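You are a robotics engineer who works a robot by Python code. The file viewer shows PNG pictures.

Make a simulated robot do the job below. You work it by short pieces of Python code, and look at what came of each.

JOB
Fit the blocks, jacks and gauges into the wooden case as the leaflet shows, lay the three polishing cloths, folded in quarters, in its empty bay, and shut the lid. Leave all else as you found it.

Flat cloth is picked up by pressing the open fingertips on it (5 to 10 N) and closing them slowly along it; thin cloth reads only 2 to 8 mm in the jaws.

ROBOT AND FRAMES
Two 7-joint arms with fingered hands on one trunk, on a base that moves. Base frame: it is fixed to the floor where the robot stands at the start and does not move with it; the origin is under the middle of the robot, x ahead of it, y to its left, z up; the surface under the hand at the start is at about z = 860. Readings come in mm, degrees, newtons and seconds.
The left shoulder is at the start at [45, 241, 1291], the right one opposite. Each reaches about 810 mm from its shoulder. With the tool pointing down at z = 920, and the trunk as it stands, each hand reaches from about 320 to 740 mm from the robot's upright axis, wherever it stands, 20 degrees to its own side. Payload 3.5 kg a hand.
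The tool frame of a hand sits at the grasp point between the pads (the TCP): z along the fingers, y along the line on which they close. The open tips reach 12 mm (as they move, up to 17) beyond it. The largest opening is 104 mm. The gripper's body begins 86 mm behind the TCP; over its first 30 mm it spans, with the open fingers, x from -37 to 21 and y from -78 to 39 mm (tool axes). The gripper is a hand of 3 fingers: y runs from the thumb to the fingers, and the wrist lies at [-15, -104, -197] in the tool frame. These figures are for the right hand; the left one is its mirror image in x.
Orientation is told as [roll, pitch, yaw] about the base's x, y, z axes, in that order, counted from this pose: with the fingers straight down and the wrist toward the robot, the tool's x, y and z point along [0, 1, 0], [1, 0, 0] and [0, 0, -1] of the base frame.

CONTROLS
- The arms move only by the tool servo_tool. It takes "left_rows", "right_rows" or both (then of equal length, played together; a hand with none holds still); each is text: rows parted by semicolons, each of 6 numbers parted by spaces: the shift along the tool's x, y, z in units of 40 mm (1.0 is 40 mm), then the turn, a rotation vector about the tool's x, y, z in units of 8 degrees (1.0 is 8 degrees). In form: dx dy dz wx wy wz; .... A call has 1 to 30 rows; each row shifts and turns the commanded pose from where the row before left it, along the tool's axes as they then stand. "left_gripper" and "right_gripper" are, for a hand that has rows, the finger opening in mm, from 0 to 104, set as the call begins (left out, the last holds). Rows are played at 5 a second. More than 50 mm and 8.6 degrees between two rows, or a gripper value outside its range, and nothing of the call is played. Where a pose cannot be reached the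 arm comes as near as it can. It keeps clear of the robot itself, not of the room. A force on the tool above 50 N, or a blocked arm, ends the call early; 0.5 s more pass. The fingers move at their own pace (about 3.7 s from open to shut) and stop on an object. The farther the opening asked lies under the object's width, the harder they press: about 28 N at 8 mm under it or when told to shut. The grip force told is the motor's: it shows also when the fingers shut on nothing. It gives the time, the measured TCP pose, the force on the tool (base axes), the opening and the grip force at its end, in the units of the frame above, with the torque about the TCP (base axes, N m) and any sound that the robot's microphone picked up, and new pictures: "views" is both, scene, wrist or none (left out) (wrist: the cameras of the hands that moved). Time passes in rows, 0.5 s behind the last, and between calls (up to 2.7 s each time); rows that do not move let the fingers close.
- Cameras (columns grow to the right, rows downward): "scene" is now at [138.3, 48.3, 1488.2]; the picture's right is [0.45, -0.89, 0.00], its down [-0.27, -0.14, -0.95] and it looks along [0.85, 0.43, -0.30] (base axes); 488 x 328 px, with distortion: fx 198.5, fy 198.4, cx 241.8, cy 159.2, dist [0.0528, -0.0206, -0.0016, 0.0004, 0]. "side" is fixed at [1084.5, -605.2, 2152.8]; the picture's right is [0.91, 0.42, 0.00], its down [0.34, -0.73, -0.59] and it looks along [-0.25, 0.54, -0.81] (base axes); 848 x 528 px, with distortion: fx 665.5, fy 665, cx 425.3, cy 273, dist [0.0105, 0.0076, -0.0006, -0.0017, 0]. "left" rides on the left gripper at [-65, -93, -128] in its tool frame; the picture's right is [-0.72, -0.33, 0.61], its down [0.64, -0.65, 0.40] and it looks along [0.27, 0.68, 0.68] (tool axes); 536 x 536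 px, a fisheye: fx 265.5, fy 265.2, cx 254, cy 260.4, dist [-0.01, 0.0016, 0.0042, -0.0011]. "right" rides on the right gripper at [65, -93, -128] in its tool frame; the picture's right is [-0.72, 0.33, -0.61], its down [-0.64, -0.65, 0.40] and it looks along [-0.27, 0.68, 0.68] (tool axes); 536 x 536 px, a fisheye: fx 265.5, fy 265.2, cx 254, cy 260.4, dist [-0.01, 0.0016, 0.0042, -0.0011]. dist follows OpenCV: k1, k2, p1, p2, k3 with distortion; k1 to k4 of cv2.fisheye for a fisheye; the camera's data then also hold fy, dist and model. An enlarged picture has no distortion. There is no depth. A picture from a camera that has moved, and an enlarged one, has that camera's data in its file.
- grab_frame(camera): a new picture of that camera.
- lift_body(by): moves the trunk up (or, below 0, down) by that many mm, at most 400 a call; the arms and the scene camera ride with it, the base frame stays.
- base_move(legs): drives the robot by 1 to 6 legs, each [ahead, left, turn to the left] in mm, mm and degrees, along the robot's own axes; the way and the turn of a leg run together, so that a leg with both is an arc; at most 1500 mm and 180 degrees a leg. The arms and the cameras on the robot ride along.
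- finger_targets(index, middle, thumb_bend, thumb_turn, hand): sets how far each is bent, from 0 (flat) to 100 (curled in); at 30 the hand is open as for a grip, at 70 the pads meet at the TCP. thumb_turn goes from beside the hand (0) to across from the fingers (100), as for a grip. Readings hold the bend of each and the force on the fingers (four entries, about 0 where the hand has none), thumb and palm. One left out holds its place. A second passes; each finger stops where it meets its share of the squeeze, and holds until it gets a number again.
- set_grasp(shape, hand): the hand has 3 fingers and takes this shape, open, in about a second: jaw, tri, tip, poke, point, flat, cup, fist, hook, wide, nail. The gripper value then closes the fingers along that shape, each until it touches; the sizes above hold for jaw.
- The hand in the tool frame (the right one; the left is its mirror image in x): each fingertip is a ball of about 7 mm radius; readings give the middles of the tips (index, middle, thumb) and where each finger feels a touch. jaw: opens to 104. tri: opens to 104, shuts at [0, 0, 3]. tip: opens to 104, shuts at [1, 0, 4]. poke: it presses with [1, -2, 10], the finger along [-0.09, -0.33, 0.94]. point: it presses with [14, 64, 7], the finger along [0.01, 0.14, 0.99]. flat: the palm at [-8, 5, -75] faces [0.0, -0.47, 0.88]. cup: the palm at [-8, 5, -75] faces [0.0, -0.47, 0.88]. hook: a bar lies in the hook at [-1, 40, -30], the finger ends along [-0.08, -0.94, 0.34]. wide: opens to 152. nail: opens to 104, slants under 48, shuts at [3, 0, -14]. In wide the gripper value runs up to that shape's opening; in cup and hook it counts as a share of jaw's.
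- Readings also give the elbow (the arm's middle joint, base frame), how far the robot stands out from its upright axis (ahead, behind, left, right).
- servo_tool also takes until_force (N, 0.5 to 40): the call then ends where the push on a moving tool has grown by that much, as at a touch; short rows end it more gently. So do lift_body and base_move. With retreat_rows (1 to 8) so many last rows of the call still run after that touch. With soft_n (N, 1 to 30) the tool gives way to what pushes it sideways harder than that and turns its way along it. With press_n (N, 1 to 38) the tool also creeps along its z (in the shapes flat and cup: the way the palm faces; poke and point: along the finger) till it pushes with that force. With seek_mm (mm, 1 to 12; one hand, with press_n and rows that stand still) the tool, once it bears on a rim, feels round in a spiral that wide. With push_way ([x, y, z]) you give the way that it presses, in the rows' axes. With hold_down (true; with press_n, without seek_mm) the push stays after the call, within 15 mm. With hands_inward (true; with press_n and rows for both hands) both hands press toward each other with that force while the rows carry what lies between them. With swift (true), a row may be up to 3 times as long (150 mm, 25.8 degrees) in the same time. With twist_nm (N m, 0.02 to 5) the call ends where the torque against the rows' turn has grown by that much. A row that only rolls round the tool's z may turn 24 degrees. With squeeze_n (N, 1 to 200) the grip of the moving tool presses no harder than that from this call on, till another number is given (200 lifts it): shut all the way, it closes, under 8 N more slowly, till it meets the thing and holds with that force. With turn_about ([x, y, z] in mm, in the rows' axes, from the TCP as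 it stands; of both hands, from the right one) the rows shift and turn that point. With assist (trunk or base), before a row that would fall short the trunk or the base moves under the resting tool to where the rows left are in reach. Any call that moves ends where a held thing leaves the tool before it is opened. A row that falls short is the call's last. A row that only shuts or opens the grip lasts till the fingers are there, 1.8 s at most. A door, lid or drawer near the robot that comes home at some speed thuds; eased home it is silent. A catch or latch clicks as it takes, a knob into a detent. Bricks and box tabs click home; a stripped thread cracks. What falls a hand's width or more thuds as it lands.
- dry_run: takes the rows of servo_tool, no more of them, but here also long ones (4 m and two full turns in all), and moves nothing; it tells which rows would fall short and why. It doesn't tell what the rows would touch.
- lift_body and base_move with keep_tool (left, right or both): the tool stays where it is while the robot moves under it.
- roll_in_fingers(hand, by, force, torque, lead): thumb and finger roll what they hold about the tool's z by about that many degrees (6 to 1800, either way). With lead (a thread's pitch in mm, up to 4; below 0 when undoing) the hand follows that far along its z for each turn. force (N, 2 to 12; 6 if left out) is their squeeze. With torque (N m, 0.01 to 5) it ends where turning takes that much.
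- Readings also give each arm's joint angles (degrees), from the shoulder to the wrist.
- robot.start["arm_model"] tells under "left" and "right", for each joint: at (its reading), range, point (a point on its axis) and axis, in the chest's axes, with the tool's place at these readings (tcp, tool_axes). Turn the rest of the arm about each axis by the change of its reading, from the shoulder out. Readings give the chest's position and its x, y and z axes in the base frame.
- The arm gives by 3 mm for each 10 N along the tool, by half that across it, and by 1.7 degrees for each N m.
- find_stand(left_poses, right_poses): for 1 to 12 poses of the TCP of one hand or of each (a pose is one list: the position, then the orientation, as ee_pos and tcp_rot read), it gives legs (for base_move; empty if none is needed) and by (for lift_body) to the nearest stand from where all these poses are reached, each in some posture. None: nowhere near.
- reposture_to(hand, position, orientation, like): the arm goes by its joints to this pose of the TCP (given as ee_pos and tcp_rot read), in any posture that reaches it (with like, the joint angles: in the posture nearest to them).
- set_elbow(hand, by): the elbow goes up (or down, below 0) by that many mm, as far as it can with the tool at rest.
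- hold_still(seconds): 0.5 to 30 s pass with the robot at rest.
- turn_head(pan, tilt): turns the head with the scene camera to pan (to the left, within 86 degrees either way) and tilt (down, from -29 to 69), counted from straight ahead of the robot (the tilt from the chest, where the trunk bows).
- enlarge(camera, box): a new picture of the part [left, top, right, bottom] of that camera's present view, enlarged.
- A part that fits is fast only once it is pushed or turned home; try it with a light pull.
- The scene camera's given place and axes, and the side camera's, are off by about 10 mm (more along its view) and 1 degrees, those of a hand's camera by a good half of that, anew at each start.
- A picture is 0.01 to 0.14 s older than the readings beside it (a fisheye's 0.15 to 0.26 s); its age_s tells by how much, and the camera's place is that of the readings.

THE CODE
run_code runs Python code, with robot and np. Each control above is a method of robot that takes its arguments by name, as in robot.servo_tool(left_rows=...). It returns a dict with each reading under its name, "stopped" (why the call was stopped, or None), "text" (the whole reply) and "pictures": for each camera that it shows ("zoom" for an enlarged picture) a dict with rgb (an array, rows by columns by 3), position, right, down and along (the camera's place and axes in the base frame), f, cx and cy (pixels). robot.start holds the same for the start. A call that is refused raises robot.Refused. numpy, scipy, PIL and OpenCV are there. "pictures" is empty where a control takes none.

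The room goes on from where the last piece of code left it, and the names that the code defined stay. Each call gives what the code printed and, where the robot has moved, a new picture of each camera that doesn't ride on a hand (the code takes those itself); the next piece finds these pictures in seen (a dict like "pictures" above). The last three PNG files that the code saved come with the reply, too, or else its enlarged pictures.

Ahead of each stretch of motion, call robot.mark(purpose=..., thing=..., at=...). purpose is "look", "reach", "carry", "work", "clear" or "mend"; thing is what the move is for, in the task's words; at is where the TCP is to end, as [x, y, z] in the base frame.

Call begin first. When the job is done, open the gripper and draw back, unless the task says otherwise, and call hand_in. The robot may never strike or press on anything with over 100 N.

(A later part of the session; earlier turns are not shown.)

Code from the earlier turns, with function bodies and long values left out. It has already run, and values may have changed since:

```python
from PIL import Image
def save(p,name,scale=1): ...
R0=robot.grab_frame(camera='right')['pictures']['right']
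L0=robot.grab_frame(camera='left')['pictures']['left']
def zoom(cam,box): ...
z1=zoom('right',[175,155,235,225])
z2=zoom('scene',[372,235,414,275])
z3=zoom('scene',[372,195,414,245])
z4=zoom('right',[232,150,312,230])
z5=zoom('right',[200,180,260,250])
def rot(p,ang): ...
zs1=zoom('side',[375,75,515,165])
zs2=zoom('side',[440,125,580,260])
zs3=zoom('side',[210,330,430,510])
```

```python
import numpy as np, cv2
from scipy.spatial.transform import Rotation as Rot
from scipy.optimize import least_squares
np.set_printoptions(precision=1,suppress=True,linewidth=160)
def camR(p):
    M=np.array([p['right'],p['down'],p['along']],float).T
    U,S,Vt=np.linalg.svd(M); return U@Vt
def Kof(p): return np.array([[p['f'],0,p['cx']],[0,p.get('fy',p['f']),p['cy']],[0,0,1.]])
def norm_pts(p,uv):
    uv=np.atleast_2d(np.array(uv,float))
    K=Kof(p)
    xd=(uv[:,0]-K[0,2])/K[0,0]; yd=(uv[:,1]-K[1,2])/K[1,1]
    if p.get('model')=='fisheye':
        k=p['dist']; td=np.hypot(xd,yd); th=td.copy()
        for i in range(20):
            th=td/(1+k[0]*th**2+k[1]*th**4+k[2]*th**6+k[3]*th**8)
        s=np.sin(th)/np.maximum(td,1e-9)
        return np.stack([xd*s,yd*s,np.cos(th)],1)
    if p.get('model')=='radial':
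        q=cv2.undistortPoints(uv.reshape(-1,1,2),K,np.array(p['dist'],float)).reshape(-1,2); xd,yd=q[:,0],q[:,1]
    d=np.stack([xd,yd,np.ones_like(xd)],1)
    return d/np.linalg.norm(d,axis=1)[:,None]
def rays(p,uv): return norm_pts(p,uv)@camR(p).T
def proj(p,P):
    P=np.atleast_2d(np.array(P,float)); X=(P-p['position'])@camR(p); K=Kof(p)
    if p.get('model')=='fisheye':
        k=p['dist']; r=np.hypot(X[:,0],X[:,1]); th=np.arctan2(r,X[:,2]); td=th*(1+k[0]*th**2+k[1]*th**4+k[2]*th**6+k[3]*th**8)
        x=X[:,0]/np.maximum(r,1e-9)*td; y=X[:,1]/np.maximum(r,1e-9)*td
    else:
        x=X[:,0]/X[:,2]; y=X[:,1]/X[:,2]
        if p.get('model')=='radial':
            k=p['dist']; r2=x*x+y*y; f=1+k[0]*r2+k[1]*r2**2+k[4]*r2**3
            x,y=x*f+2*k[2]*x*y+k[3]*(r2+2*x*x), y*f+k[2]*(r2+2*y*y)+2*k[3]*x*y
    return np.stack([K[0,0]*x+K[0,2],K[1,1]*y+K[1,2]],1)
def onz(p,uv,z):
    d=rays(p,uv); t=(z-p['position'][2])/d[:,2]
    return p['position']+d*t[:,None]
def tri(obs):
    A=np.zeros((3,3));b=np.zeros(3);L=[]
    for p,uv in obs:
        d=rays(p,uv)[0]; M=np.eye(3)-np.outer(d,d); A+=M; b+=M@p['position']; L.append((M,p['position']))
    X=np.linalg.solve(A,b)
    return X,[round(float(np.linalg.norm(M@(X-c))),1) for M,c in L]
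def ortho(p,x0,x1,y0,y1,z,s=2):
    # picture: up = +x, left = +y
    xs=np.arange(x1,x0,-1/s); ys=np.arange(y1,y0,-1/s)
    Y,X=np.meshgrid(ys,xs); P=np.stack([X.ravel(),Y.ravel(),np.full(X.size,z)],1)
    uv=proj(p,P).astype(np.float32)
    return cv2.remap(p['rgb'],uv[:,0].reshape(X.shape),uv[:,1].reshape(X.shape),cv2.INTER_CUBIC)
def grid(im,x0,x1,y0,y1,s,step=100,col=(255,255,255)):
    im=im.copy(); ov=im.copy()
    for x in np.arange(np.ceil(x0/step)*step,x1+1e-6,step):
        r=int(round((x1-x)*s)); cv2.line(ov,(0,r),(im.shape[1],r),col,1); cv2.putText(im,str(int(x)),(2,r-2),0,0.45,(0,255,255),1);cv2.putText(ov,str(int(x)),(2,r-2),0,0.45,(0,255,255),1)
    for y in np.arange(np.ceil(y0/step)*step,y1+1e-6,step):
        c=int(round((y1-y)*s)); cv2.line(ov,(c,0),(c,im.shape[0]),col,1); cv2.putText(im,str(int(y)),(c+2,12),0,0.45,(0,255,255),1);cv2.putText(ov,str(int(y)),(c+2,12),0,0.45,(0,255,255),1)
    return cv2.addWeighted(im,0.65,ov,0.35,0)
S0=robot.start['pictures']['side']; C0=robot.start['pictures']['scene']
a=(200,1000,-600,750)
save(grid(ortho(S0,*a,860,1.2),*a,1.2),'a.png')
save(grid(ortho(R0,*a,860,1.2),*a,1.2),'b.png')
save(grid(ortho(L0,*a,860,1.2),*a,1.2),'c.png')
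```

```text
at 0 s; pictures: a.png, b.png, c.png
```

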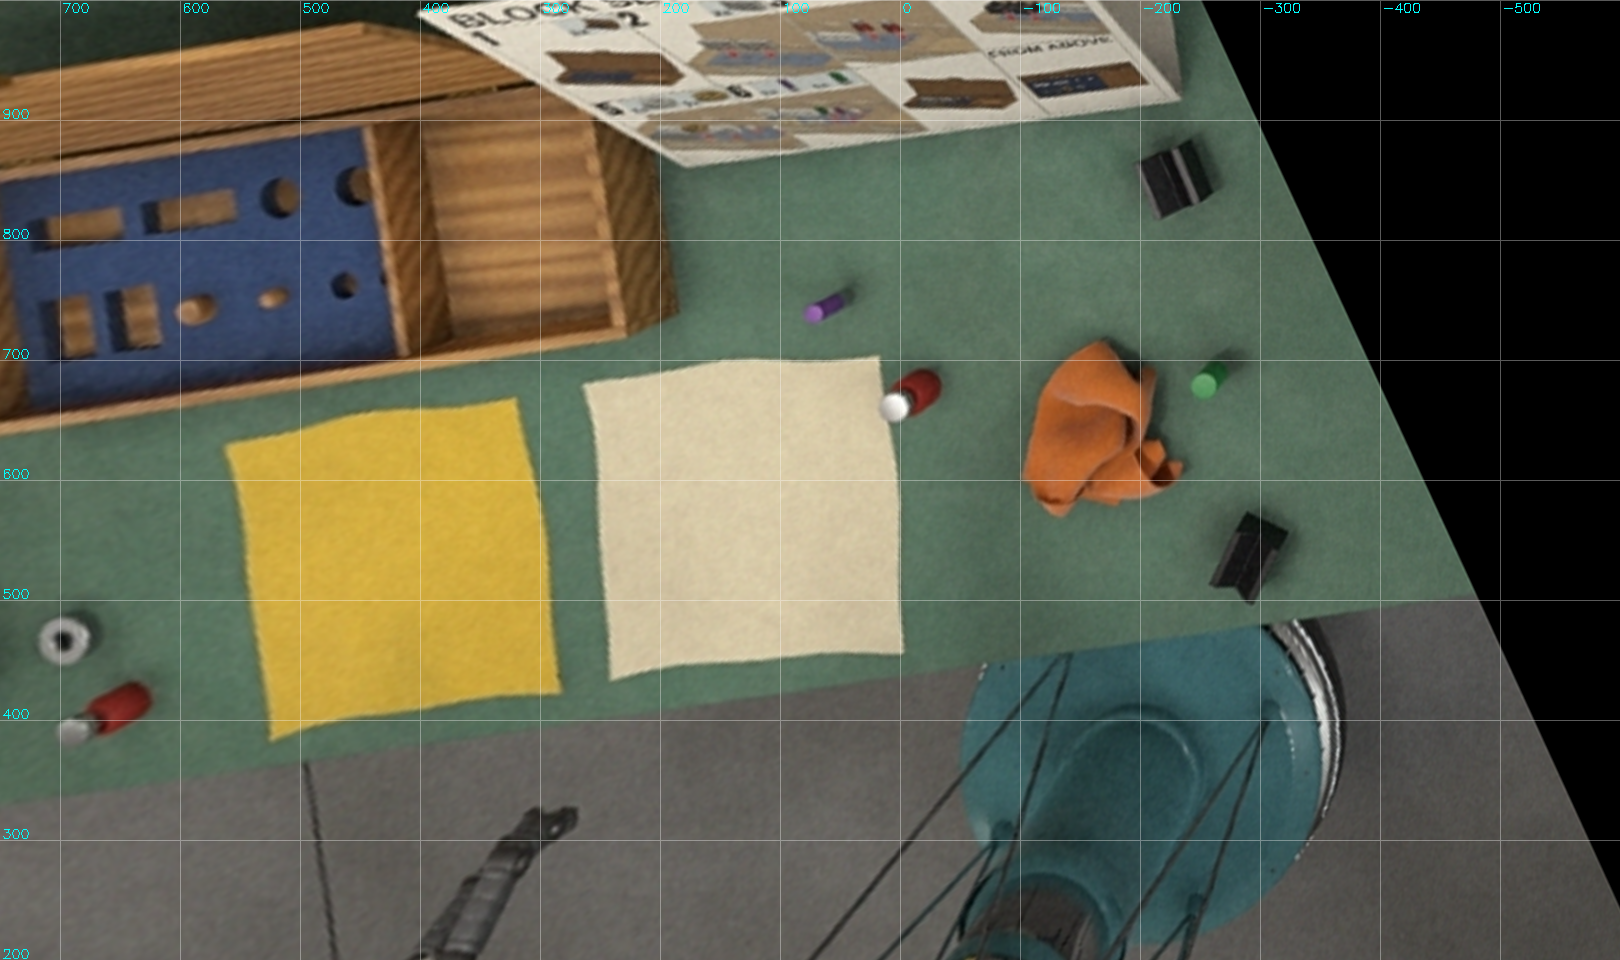

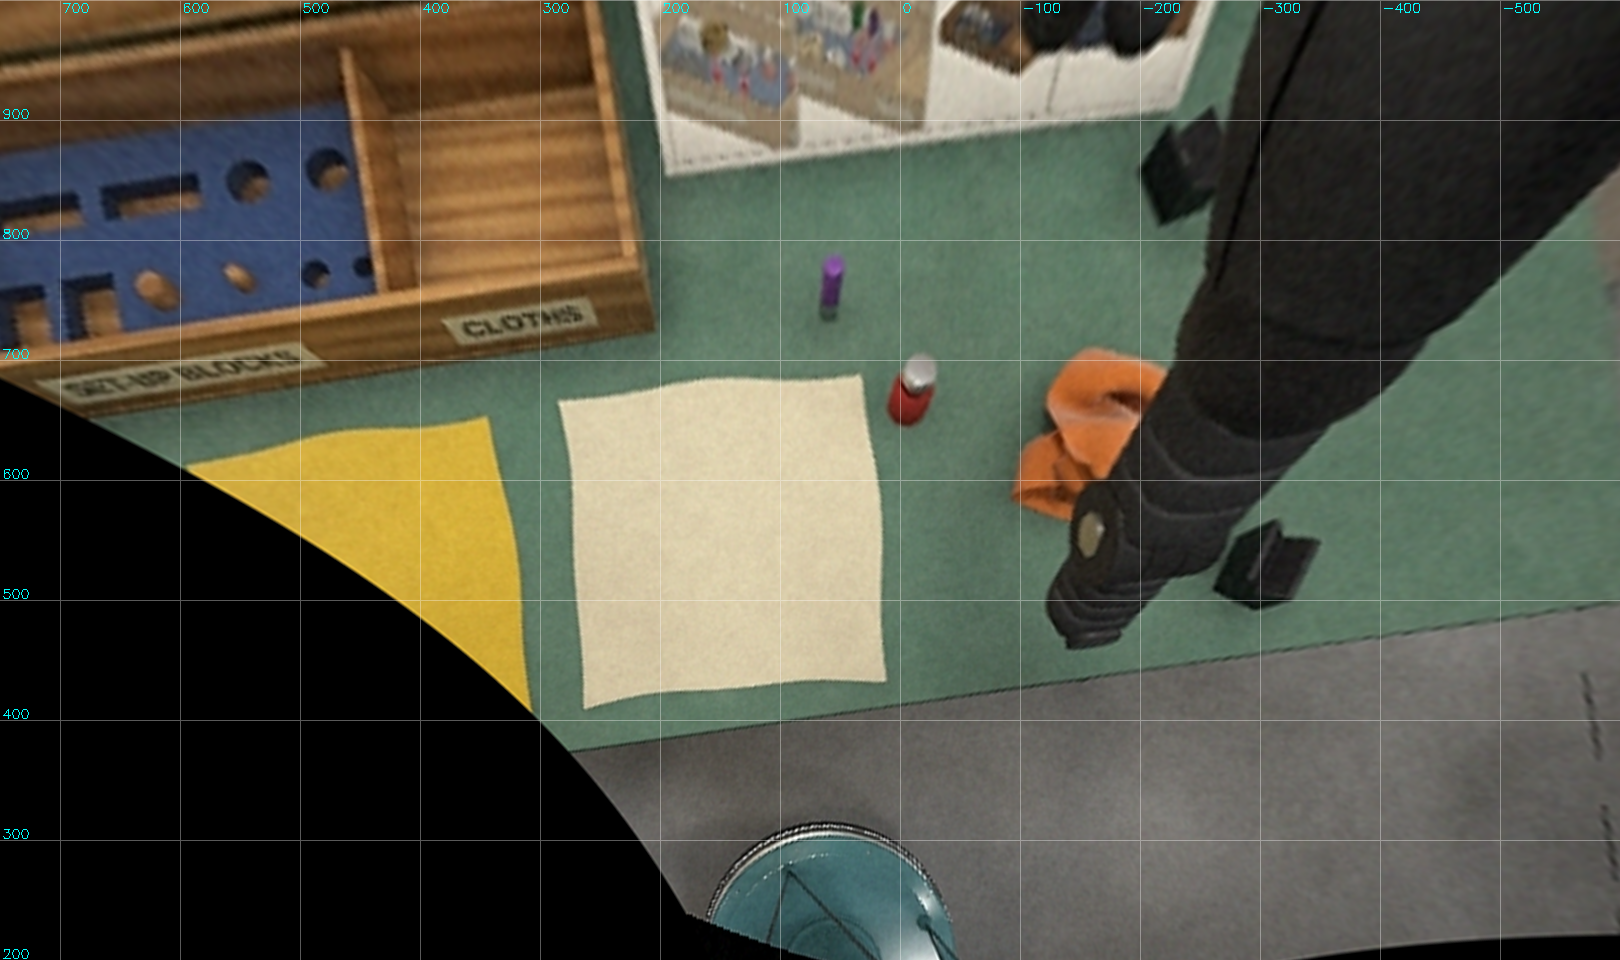

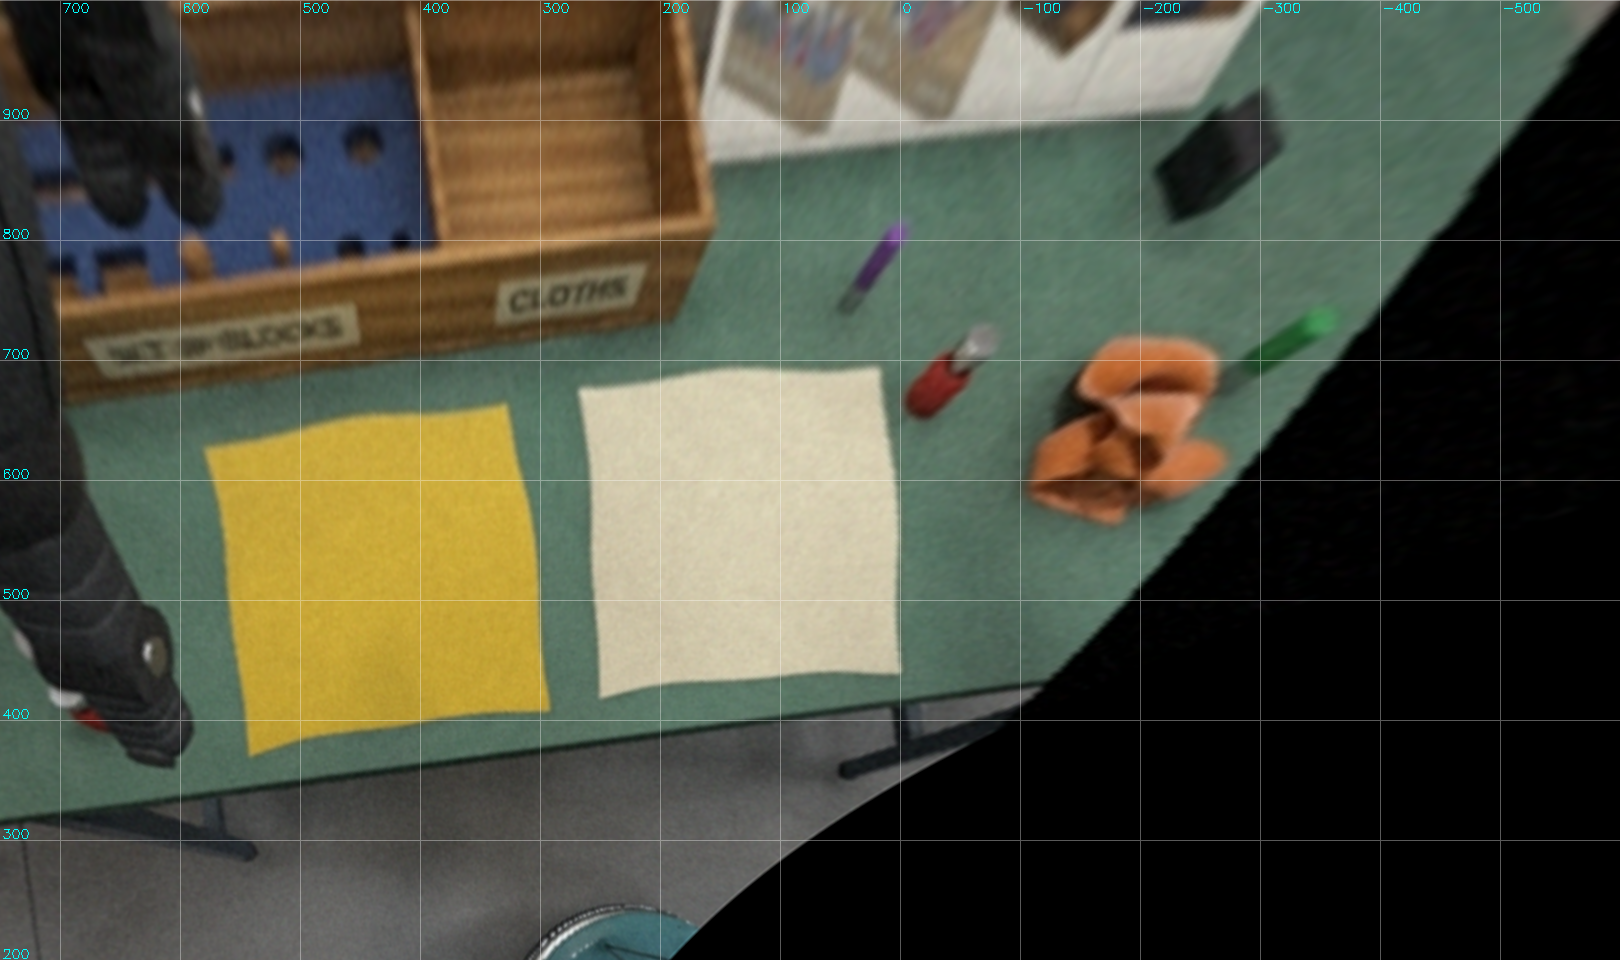

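```python
from scipy.sparse import lil_matrix
CORR={c:np.zeros(6) for c in ['side','scene','left','right']}
PRI={'side':(9,0.8),'scene':(8,0.8),'left':(4,0.45),'right':(4,0.45)}
def meta(p): return {k:v for k,v in p.items() if k!='rgb'}
def fix(p,cam=None,c=None):
    cam=cam or p['cam']
    c=CORR[cam] if c is None else c
    R=camR(p); q=dict(p); q['position']=np.array(p['position'])+R@c[:3]
    R2=R@Rot.from_rotvec(np.radians(c[3:])).as_matrix()
    q['right'],q['down'],q['along']=R2.T
    return q
def zoom(cam,box):
    p=robot.enlarge(camera=cam,box=[int(round(b)) for b in box])['pictures']['zoom']; p['cam']=cam; return p
def grab(cam):
    p=robot.grab_frame(camera=cam)['pictures'][cam]; p['cam']=cam; return p
S0['cam']='side';C0['cam']='scene';R0['cam']='right';L0['cam']='left'
OBS=[]   # (landmark, cam, Rcam, pos, dir in cam, sigma rad, tag)
LM={}
ZPLANE={}  # landmark -> (plane name, offset)
PL={'table':860.}
def addobs(name,p,uv,sig=0.4,tag=''):
    f0={'side':665.,'scene':198.,'left':265.,'right':265.}[p['cam']]
    OBS.append((name,p['cam'],camR(p),np.array(p['position'],float),norm_pts(p,uv)[0],sig/f0,tag))
def BA(verbose=True,thr=2.0):
    names=sorted({o[0] for o in OBS}); cams=list(CORR); pls=list(PL)
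    for n in names:
        if n not in LM:
            oo=[o for o in OBS if o[0]==n]
            if len(oo)>1:
                A=np.zeros((3,3));b=np.zeros(3)
                for o in oo:
                    d=o[2]@o[4];M=np.eye(3)-np.outer(d,d);A+=M;b+=M@o[3]
                LM[n]=np.linalg.lstsq(A+1e-9*np.eye(3),b,rcond=None)[0]
            else:
                o=oo[0];d=o[2]@o[4];LM[n]=o[3]+d*(880-o[3][2])/d[2]
    ni={n:i for i,n in enumerate(names)}
    x0=np.concatenate([CORR[c] for c in cams]+[[PL[k] for k in pls]]+[LM[n] for n in names])
    Rs=np.array([o[2] for o in OBS]);Ps=np.array([o[3] for o in OBS]);Ds=np.array([o[4] for o in OBS]);Sg=np.array([o[5] for o in OBS])
    ci=np.array([cams.index(o[1]) for o in OBS]);li=np.array([ni[o[0]] for o in OBS])
    E1=np.cross(Ds,[0,1,0.01]);E1/=np.linalg.norm(E1,axis=1)[:,None];E2=np.cross(Ds,E1)
    k0=24+len(pls)
    def res(x):
        C=x[:24].reshape(4,6);X=x[k0:].reshape(-1,3)
        dR=Rot.from_rotvec(np.radians(C[:,3:])).as_matrix()
        Xc=np.einsum('nij,ni->nj',Rs,X[li]-Ps)-C[ci,:3]
        Xc=np.einsum('nij,ni->nj',dR[ci],Xc); Xc/=np.linalg.norm(Xc,axis=1)[:,None]
        r=[(np.stack([(Xc*E1).sum(1),(Xc*E2).sum(1)],1)/Sg[:,None]).ravel()]
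        for i,c in enumerate(cams): r+= [C[i,:3]/PRI[c][0],C[i,3:]/PRI[c][1]]
        r.append([(X[ni[n],2]-x[24+pls.index(k)]-off)/s for n,(k,off,s) in ZPLANE.items() if n in ni])
        r.append([(x[24+pls.index('table')]-TZ[0])/TZ[1]])
        r.append([(X[ni[n]]-P)[j]/s for n,(P,s) in FIXED.items() if n in ni for j in range(3)])
        r.append((x[24:]-x0[24:])*1e-4)
        return np.concatenate(r)
    s=least_squares(res,x0,loss='soft_l1',f_scale=2.0,x_scale='jac')
    x=s.x
    for i,c in enumerate(cams): CORR[c]=x[6*i:6*i+6]
    for i,k in enumerate(pls): PL[k]=x[24+i]
    for n in names: LM[n]=x[k0+3*ni[n]:k0+3*ni[n]+3]
    r=s.fun[:2*len(OBS)].reshape(-1,2); e=np.linalg.norm(r,axis=1)
    cov=np.linalg.pinv(s.jac.T@s.jac); sd=np.sqrt(np.diag(cov))
    global LMSD; LMSD={n:sd[k0+3*ni[n]:k0+3*ni[n]+3] for n in names}
    if verbose:
        for i,c in enumerate(cams): print(c,np.round(CORR[c],2).tolist(),'+-',np.round(sd[6*i:6*i+6],2).tolist())
        print({k:round(v,1) for k,v in PL.items()},'rms',round(float(np.sqrt((e**2).mean())),2),'n',len(OBS))
        print('bad:',[(o[0],o[1],o[6],round(float(v),1)) for o,v in zip(OBS,e) if v>thr])
TZ=(860,10); FIXED={}
def o2uv(p,c,r): return proj(p,[1000-r/1.2,750-c/1.2,860])[0]
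pk={'side':(S0,dict(yFL=(226,444),yFR=(516,398),yNR=(561,693),yNL=(271,741),cFL=(584,384),cFR=(879,356),cNR=(903,653),cNL=(611,680),lBL=(687,167),lBR=(1181,98),kbNR=(678,312))),
'right':(R0,dict(yFL=(186,466),yFR=(487,416),cFL=(559,401),cFR=(861,375),cNR=(886,681),cNL=(584,709),lBL=(667,176),lBR=(1178,108),kbNR=(654,330))),
'left':(L0,dict(yFL=(205,449),yFR=(507,404),yNR=(550,710),yNL=(250,756),cFL=(580,388),cFR=(880,367),cNR=(900,672),cNL=(600,698),lBR=(1195,105),kbNR=(675,319)))}
for c,(p,d) in pk.items():
    for n,cr in d.items(): addobs(n,p,o2uv(p,*cr),1.0,'coarse')
for n,uv in dict(yFL=(176,258),yFR=(235,273),cFL=(251,277),cFR=(326,304),yNL=(122,323),kbNR=(277,273),lBL=(288,251)).items(): addobs(n,C0,uv,1.0,'coarse')
for n in 'yFL yFR yNR yNL cFL cFR cNR cNL'.split(): ZPLANE[n]=('table',1.5,1.0)
ZPLANE['kbNR']=('table',0,1.0)
BA()
for n in LM: print(n,LM[n],LMSD[n])
a=(250,1100,-450,950)
save(grid(ortho(fix(S0),*a,PL['table'],1.2),*a,1.2),'a.png')
```

```text
side [-4.39, -4.0, -2.12, 0.58, -0.29, 0.47] +- [8.1, 8.08, 8.43, 0.28, 0.3, 0.37]
scene [-0.02, -0.99, 4.65, 0.38, 0.02, -0.08] +- [6.72, 6.38, 6.05, 0.49, 0.46, 0.45]
left [-0.84, 3.12, -1.02, -0.3, 0.09, -0.28] +- [3.48, 3.79, 3.25, 0.34, 0.33, 0.3]
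right [1.46, 1.07, 4.01, -0.15, 0.23, 0.0] +- [3.37, 3.45, 3.48, 0.34, 0.34, 0.32]
{'table': np.float64(868.6)} rms 0.3 n 37
bad: []
cFL [662.  273.7 870.3] [4.6 4.3 5.3]
cFR [683.4  27.8 869.8] [4.7 4.2 5.3]
cNL [411.8 254.8 870. ] [3.9 3.9 5.4]
cNR [434.3   9.3 870. ] [4.1 4.1 5.3]
kbNR [721.1 196.1 868.6] [4.9 4.3 5.3]
lBL [843.2 185.1 872.4] [5.3 4.8 6.2]
lBR [ 899.  -228.1  871.3] [5.8 5.2 6.5]
yFL [610.6 577.2 870. ] [4.9 5.8 5.4]
yFR [649.9 332.2 870.1] [4.6 4.4 5.3]
yNL [362.  540.2 870.2] [4.2 5.3 5.4]
yNR [401.4 296.  870.1] [4.1 4.1 5.4]
at 0 s; pictures: a.png
```

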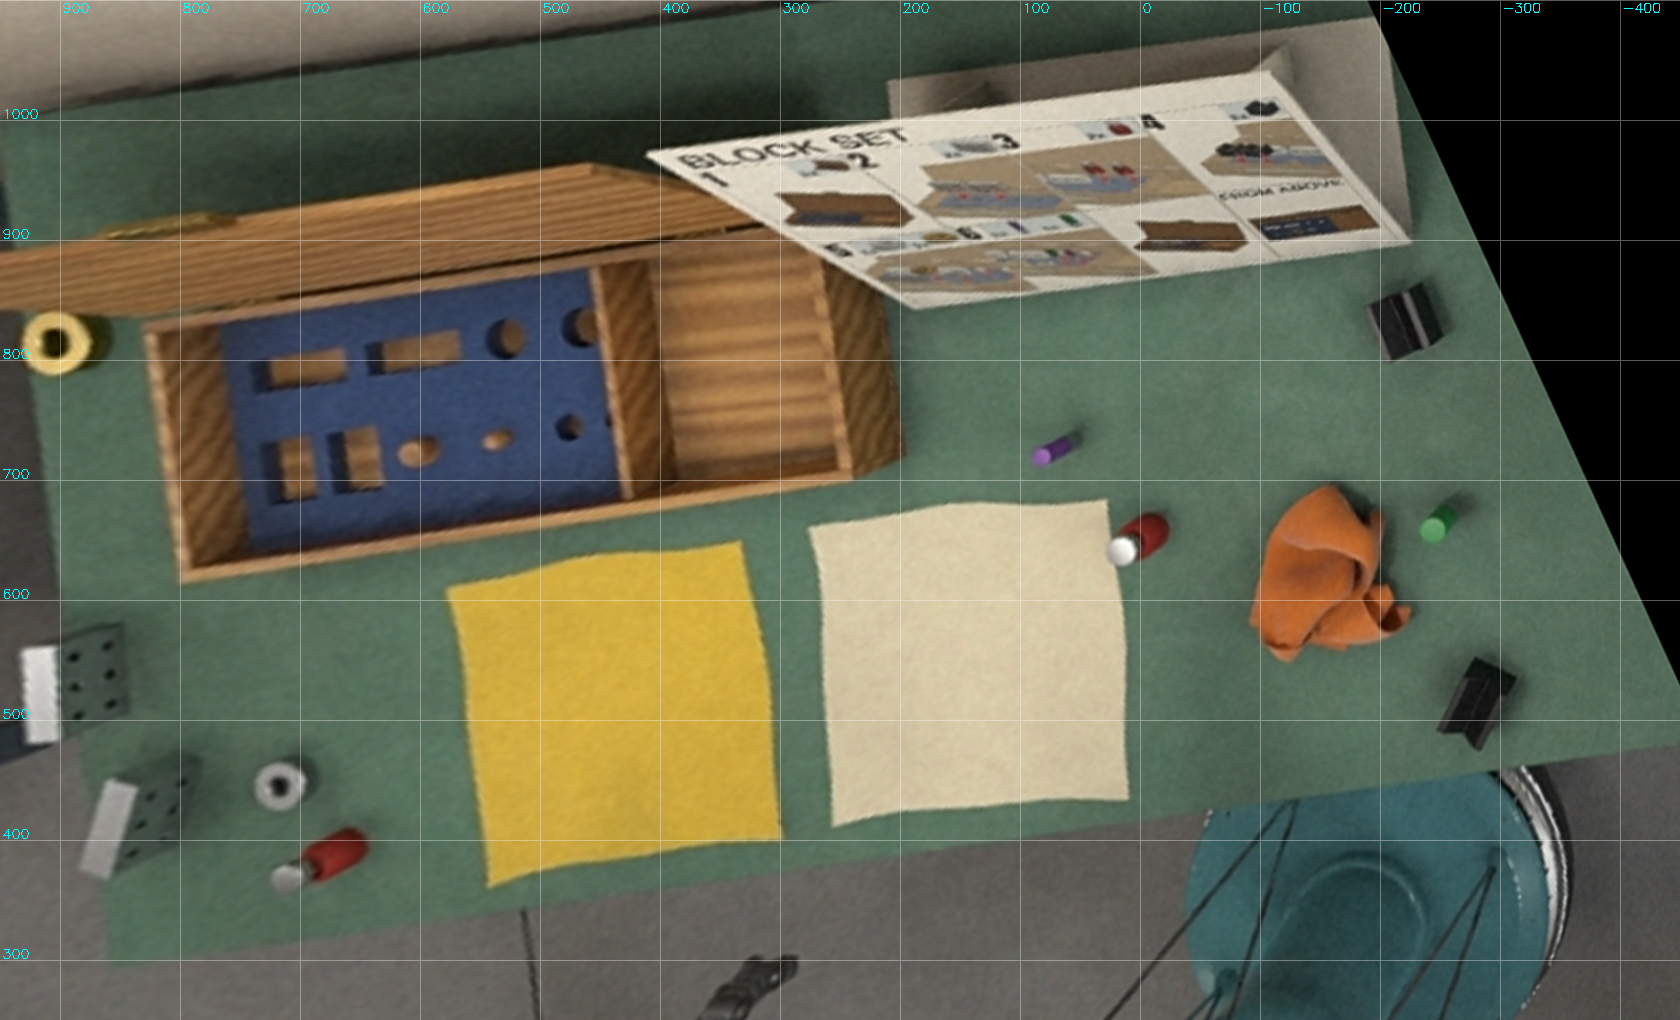

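```python
import time
SZ={'side':(848,528),'scene':(488,328),'left':(536,536),'right':(536,536)}
def vcam(src,P,mmhalf,px,up=(0,0,1)):
    # virtual upright pinhole view at the (corrected) camera, centred on P
    q=fix(src); a=np.array(P,float)-q['position']; D=np.linalg.norm(a); a/=D
    r=np.cross(a,up); r/=np.linalg.norm(r); d=np.cross(a,r)
    w,h=(px,px) if np.isscalar(px) else px
    return dict(position=q['position'],right=r,down=d,along=a,f=(w/2)/mmhalf*D,cx=(w-1)/2,cy=(h-1)/2,w=w,h=h)
def vrender(v,src):
    U,V=np.meshgrid(np.arange(v['w']),np.arange(v['h']))
    d=rays(v,np.stack([U.ravel(),V.ravel()],1)); q=fix(src)
    uv=proj(q,q['position']+d*500).astype(np.float32)
    return cv2.remap(src['rgb'],uv[:,0].reshape(U.shape),uv[:,1].reshape(U.shape),cv2.INTER_CUBIC)
def patch(base,P,mmhalf=20,px=240,up=(0,0,1)):
    cam=base['cam']; v=vcam(base,P,mmhalf,px,up); q=fix(base)
    e=np.array([[a*(v['w']-1),b*(v['h']-1)] for a in (0,.5,1) for b in (0,.5,1)])
    uv=proj(q,q['position']+rays(v,e)*500); W,H=SZ[cam]
    c=(uv.min(0)+uv.max(0))/2; hs=np.maximum((uv.max(0)-uv.min(0))/2+2,[W/12,H/12])
    box=[max(0,c[0]-hs[0]),max(0,c[1]-hs[1]),min(W,c[0]+hs[0]),min(H,c[1]+hs[1])]
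    try: z=zoom(cam,box)
    except Exception as ex: z=base
    v['rgb']=vrender(v,z); v['src']=z; v['cam']=cam; v['corr']=CORR[cam].copy()
    return v
def vobs(name,v,uv,sig=0.15,tag=''):
    q=fix(v['src'],c=v['corr']); d=rays(v,uv)[0]
    addobs(name,v['src'],proj(q,q['position']+d*500)[0],sig,tag)
def refix(v):
    # the virtual view under the present corrections
    q0=fix(v['src'],c=v['corr']); q1=fix(v['src']); M=camR(q1)@camR(q0).T
    w=dict(v); w['position']=q1['position']
    for k in ('right','down','along'): w[k]=M@v[k]
    return w
def ticks(im,label='',step=20,cross=True):
    im=np.ascontiguousarray(im).copy(); h,w=im.shape[:2]; cx,cy=w//2,h//2
    if cross:
        for k in range(-30,31):
            if k==0: continue
            cv2.circle(im,(cx+k*step,cy),1,(255,0,255),-1); cv2.circle(im,(cx,cy+k*step),1,(255,0,255),-1)
        im[cy,cx]=(255,0,255)
    cv2.putText(im,label,(3,14),0,0.5,(0,255,255),1); im[:,-1]=255; im[-1]=255
    return im
def montage(ims,n):
    ims=list(ims)
    while len(ims)%n: ims.append(np.zeros_like(ims[0]))
    return np.vstack([np.hstack(ims[i:i+n]) for i in range(0,len(ims),n)])
t=time.time()
V={}
V['s']=patch(S0,[780,480,900],330,(1500,1000))
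V['r']=patch(R0,[790,430,900],330,(1500,1000))
V['c']=patch(C0,[760,520,940],400,(1500,1000))
for k,n in zip('src','abc'): save(V[k]['rgb'],n+'.png')
print(time.time()-t)
```

```text
5.252554416656494
at 0 s; pictures: a.png, b.png, c.png
```

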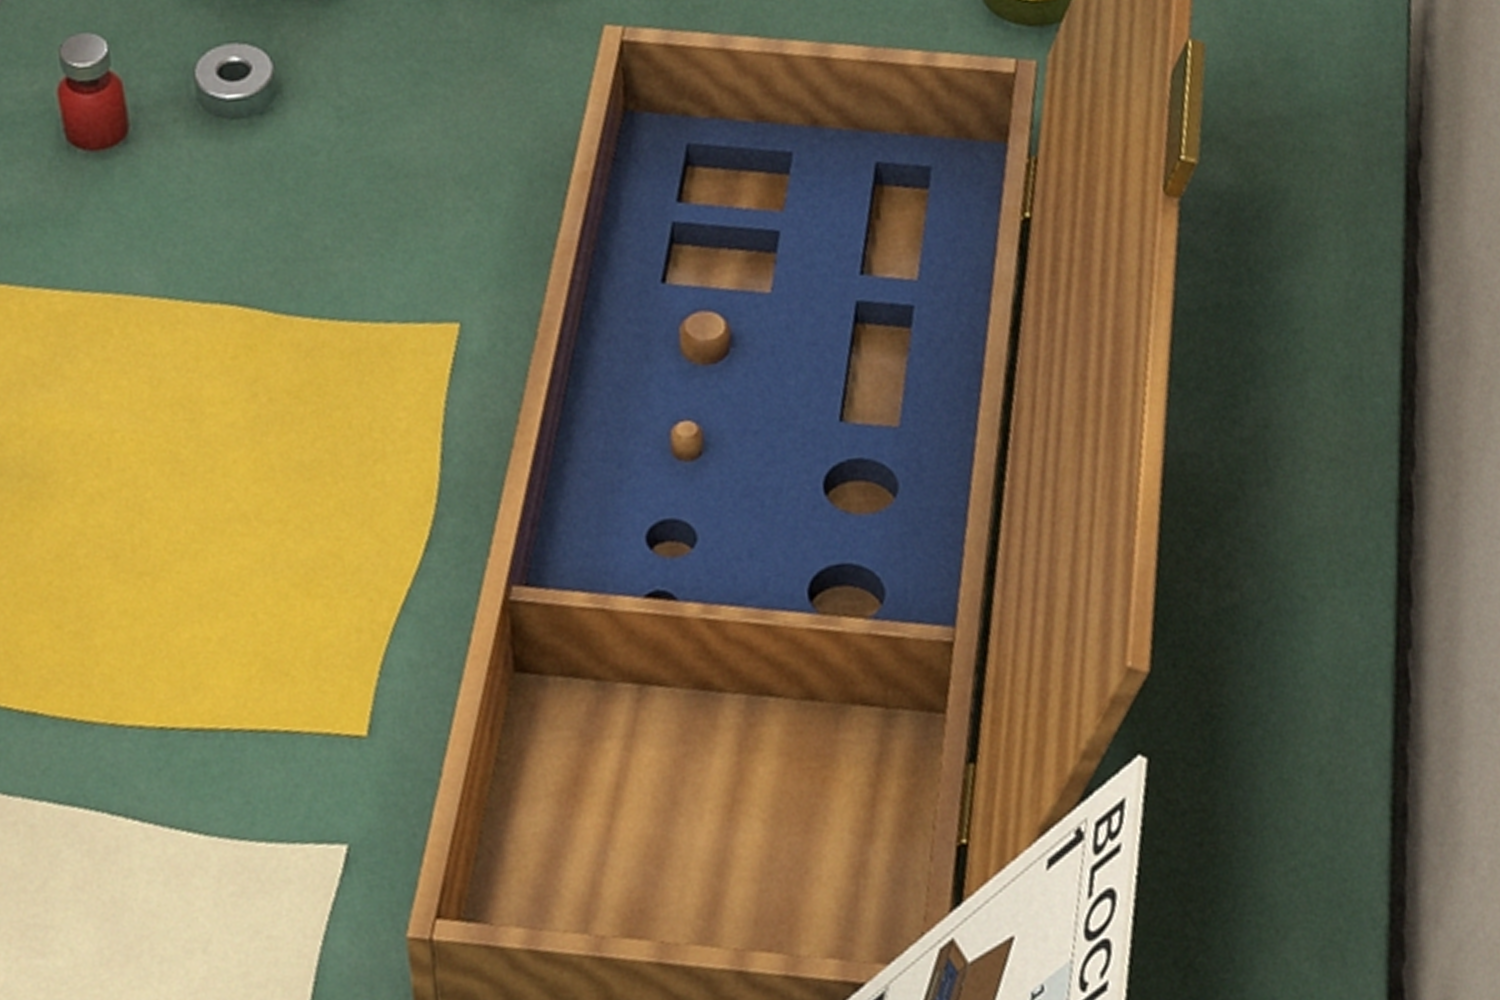

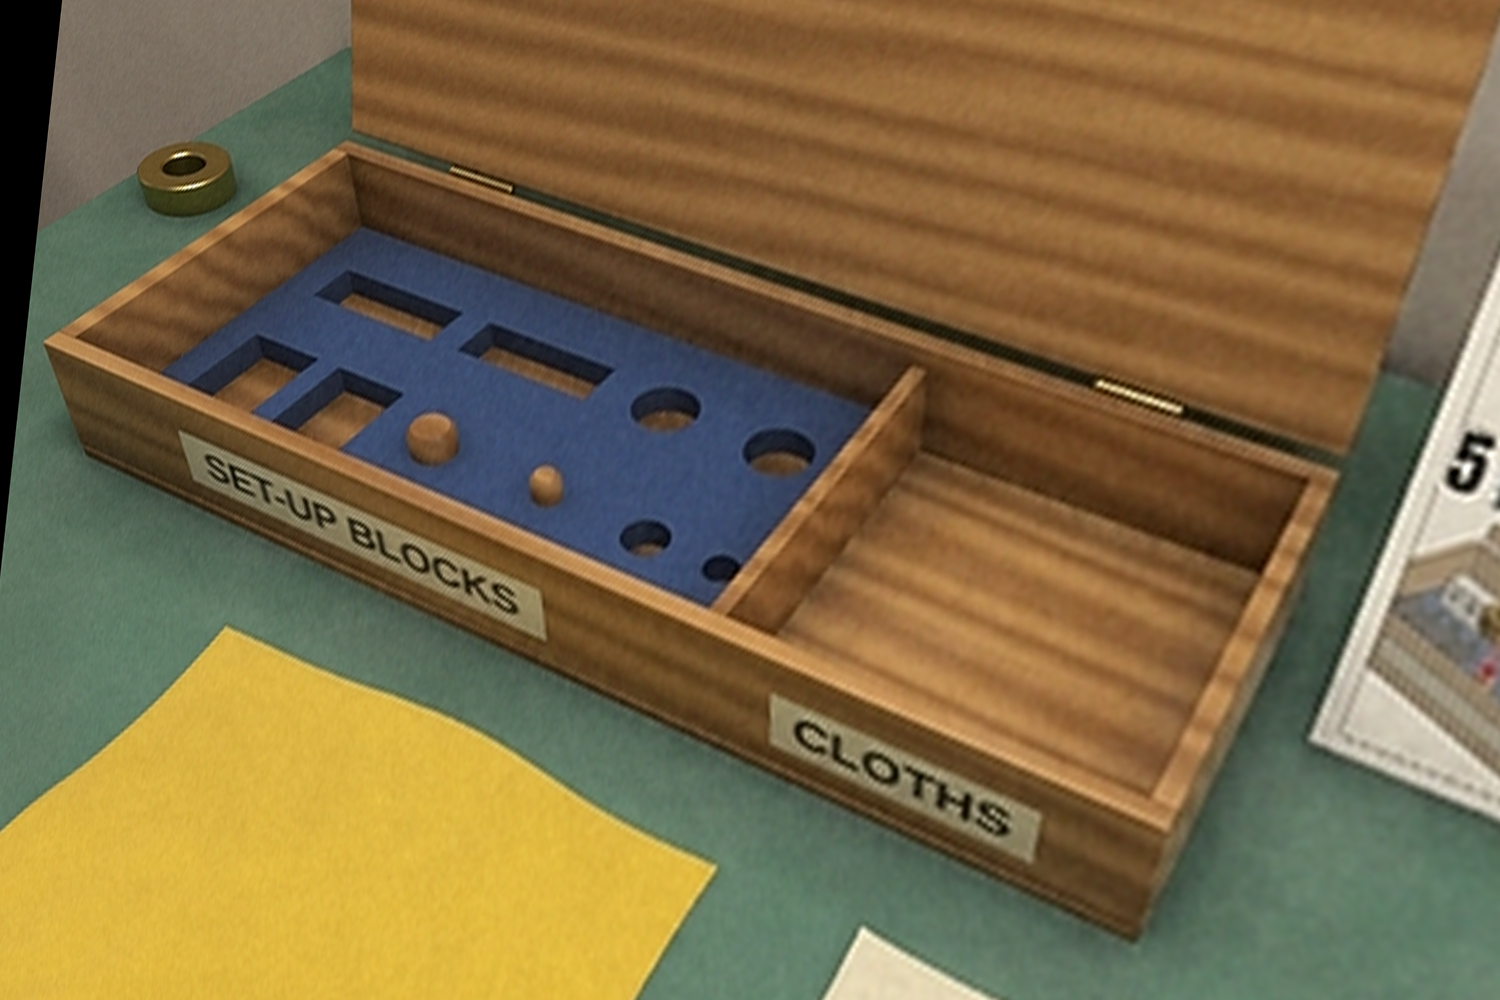

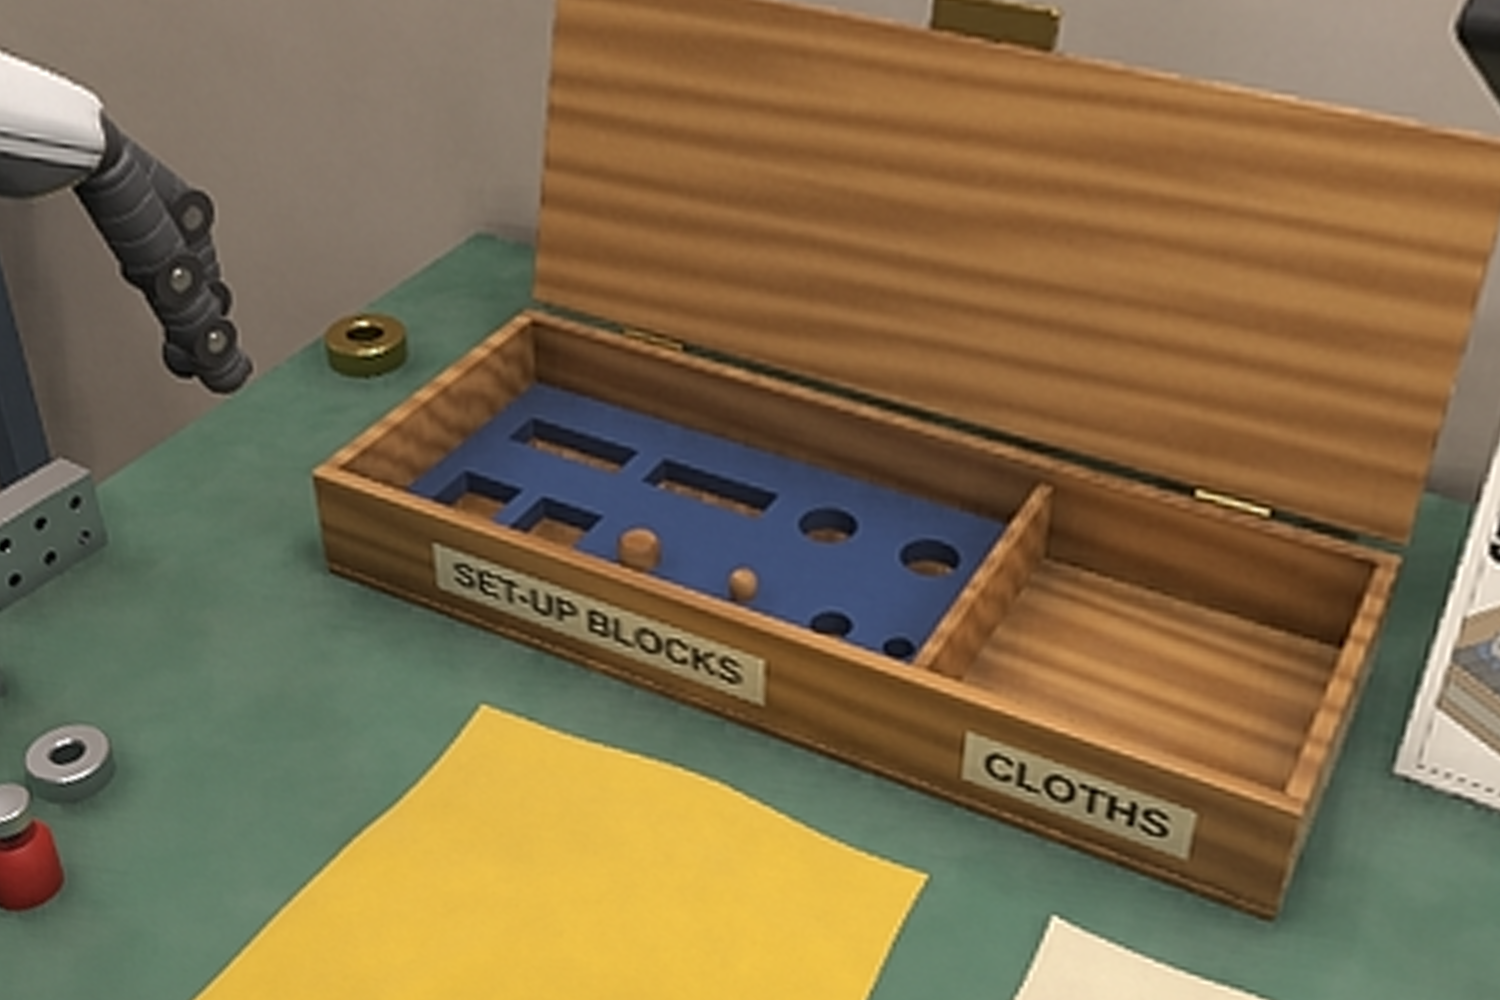

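```python
def addall(v,d,sig=0.3,tag=''):
    for n,uv in d.items(): vobs(n,v,uv,sig,tag)
addall(V['s'],dict(kNL=(605,26),kFL=(1035,61),kNR=(408,937),B1NL=(876,163),B1FL=(931,167),B1FR=(919,280),B1NR=(861,274),B2NL=(857,301),B2FL=(914,306),B2FR=(900,426),B2NR=(840,420),
 V1NL=(687,144),V1FL=(793,152),V1FR=(784,211),V1NR=(677,202),V2NL=(674,223),V2FL=(780,231),V2FR=(771,292),V2NR=(661,283),J1=(861,486),J2=(846,592),G=(671,538),peg1=(706,325),peg2=(688,429),
 yFR=(367,736),yFL=(460,323),cFL=(347,845),lTL=(1141,755),lidTR=(1128,666),silver=(234,69),jackL=(85,50)),0.3,'s0')
addall(V['r'],dict(kNL=(45,342),kFL=(345,141),kNR=(1163,833),kFR=(1339,474),kbNR=(1136,942),kbNL=(86,455),B1NL=(315,294),B1FL=(352,270),B1FR=(463,313),B1NR=(428,340),B2NL=(458,350),B2FL=(493,324),B2FR=(614,371),B2NR=(585,400),
 V1FL=(258,336),V1FR=(318,360),V2FL=(340,369),V2FR=(403,394),J1=(665,408),J2=(779,451),G=(645,537),P=(720,567),peg1=(432,425),peg2=(545,473),yFL=(226,627),yFR=(717,867),cFL=(862,926),lBL=(1309,739),gold=(185,164),
 a1TL=(179,431),a1TR=(541,591),a1BR=(546,641),a2TL=(769,693),a2TR=(1040,815),a2BR=(1033,864),a2BL=(771,742)),0.3,'r0')
addall(V['c'],dict(kNL=(313,471),kFL=(527,309),kNR=(1299,817),kFR=(1401,558),kbNR=(1276,919),kbNL=(329,573),B1NL=(510,439),B1FL=(533,418),B1FR=(638,452),B1NR=(616,473),B2NL=(644,481),B2FL=(665,459),B2FR=(778,495),B2NR=(758,518),
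 V1FL=(464,471),V1FR=(521,489),V2FL=(542,496),V2FR=(601,515),J1=(828,525),J2=(929,557),G=(831,624),P=(898,647),peg1=(639,538),peg2=(742,575),yFL=(482,704),yFR=(929,876),cFL=(1054,914),lBL=(1395,772),gold=(365,332),silver=(67,752),
 a1TL=(433,544),a1TR=(765,660),a1BR=(764,706),a2TL=(965,731),a2TR=(1196,812),a2BR=(1188,859),a2BL=(961,776)),0.2,'c0')
PL['foam']=895.;PL['rim']=940.
for n in 'B1NL B1FL B1FR B1NR B2NL B2FL B2FR B2NR V1NL V1FL V1FR V1NR V2NL V2FL V2FR V2NR J1 J2 G P'.split(): ZPLANE[n]=('foam',0,0.2)
for n in 'kNL kFL kNR kFR'.split(): ZPLANE[n]=('rim',0,0.3)
ZPLANE['kbNL']=('table',0,1.0)
BA()
for n in sorted(LM): print(n,LM[n],LMSD[n])
V['l']=patch(L0,[730,380,900],330,(1500,1000)); save(V['l']['rgb'],'a.png')
V['c2']=patch(C0,[470,740,890],190,(1200,800)); save(V['c2']['rgb'],'b.png')
V['l2']=patch(L0,[470,790,890],150,(1200,800)); save(V['l2']['rgb'],'c.png')
```

```text
side [-5.29, -7.87, -3.2, 0.42, -0.29, 0.43] +- [7.09, 6.8, 8.34, 0.2, 0.26, 0.27]
scene [-9.19, 2.99, 9.38, 0.4, 0.53, -0.4] +- [4.55, 3.96, 3.85, 0.23, 0.33, 0.2]
left [-0.19, 3.43, -1.13, -0.32, 0.14, -0.31] +- [3.34, 3.82, 3.22, 0.33, 0.32, 0.28]
right [4.63, 1.11, 4.71, -0.18, -0.06, -0.11] +- [3.44, 3.07, 3.28, 0.26, 0.25, 0.21]
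{'table': np.float64(867.3), 'foam': np.float64(888.8), 'rim': np.float64(934.1)} rms 0.49 n 141
bad: []
B1FL [804.1 717.6 888.8] [5.2 6.4 5. ]
B1FR [815.7 642.6 888.8] [5.1 5.9 5. ]
B1NL [777.7 713.7 888.9] [5.1 6.3 5. ]
B1NR [789.  638.9 888.8] [5.  5.8 5. ]
B2FL [818.4 624.4 888.8] [5.1 5.8 5. ]
B2FR [829.7 549.5 888.8] [5.  5.4 5. ]
B2NL [792.1 620.7 888.9] [5.  5.7 5. ]
B2NR [803.5 545.  888.8] [4.9 5.3 5. ]
G [749.9 457.4 888.9] [4.5 4.7 5. ]
J1 [822.5 509.6 888.8] [4.9 5.2 5. ]
J2 [831.8 447.8 888.9] [4.8 4.9 5. ]
P [756.7 420.  888.8] [4.5 4.6 5. ]
V1FL [736.8 710.3 888.8] [5.  6.2 5. ]
V1FR [743.  670.4 888.8] [4.9 5.9 5. ]
V1NL [686.  702.3 888.8] [4.9 6.1 5. ]
V1NR [692.6 662.3 888.8] [4.8 5.9 5. ]
V2FL [745.  656.3 888.8] [4.9 5.9 5. ]
V2FR [751.4 616.7 888.8] [4.8 5.6 5. ]
V2NL [695.2 648.1 888.8] [4.8 5.8 5. ]
V2NR [700.6 607.9 888.8] [4.7 5.6 5. ]
a1BR [679.4 448.9 887.5] [5.3 5.5 6.7]
a1TL [650.2 646.4 915.4] [5.3 7.  6.2]
a1TR [680.5 449.4 916.1] [5.3 5.5 6.4]
a2BL [698.2 345.5 885.1] [5.6 4.8 7. ]
a2BR [712.1 235.  888.1] [5.8 4.2 7.2]
a2TL [696.8 345.3 915.4] [5.5 4.8 6.7]
a2TR [710.9 235.4 918.4] [5.9 4.2 7. ]
cFL [662.  273.9 869.7] [4.1 3.9 5. ]
cFR [682.9  27.4 868.8] [4.4 4.1 5.1]
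cNL [410.9 254.1 868.8] [3.7 3.8 5.1]
cNR [433.8   7.9 868.9] [3.8 3.9 5.1]
gold [819.8 884.6 883.8] [ 8.  11.3  7.6]
jackL [384.7 678.6 898. ] [3595.3 6649.8 6546.3]
kFL [843.9 756.  934.2] [5.5 6.6 4.7]
kFR [925.9 225.8 934.1] [5.6 4.4 4.7]
kNL [639.5 724.9 934.2] [4.7 6.1 4.7]
kNR [719.7 194.7 934. ] [4.2 3.8 4.7]
kbNL [638.2 723.  867.4] [4.9 6.4 5.1]
kbNR [721.  194.  867.7] [4.4 3.9 5.1]
lBL [842.9 184.9 871.9] [5.  4.3 5.4]
lBR [ 898.5 -228.4  870.6] [5.5 5.  6.1]
lTL [972.9 394.6 888.2] [ 647.6 6160.  7850.8]
lidTR [957.9 439.9 888.7] [ 727.1 6326.8 7709.9]
peg1 [732.6 572.9 904. ] [4.7 5.3 5. ]
peg2 [742.2 509.8 902.7] [4.6 5.  5. ]
silver [452.6 701.  882.1] [4.4 6.3 5.3]
yFL [610.2 577.  868.2] [4.3 5.3 5.1]
yFR [649.6 332.  868.2] [4.1 4.1 5. ]
yNL [361.6 539.4 869. ] [4.1 5.1 5.1]
yNR [400.6 295.2 868.9] [3.8 4.  5.1]
at 0 s; pictures: a.png, b.png, c.png
```

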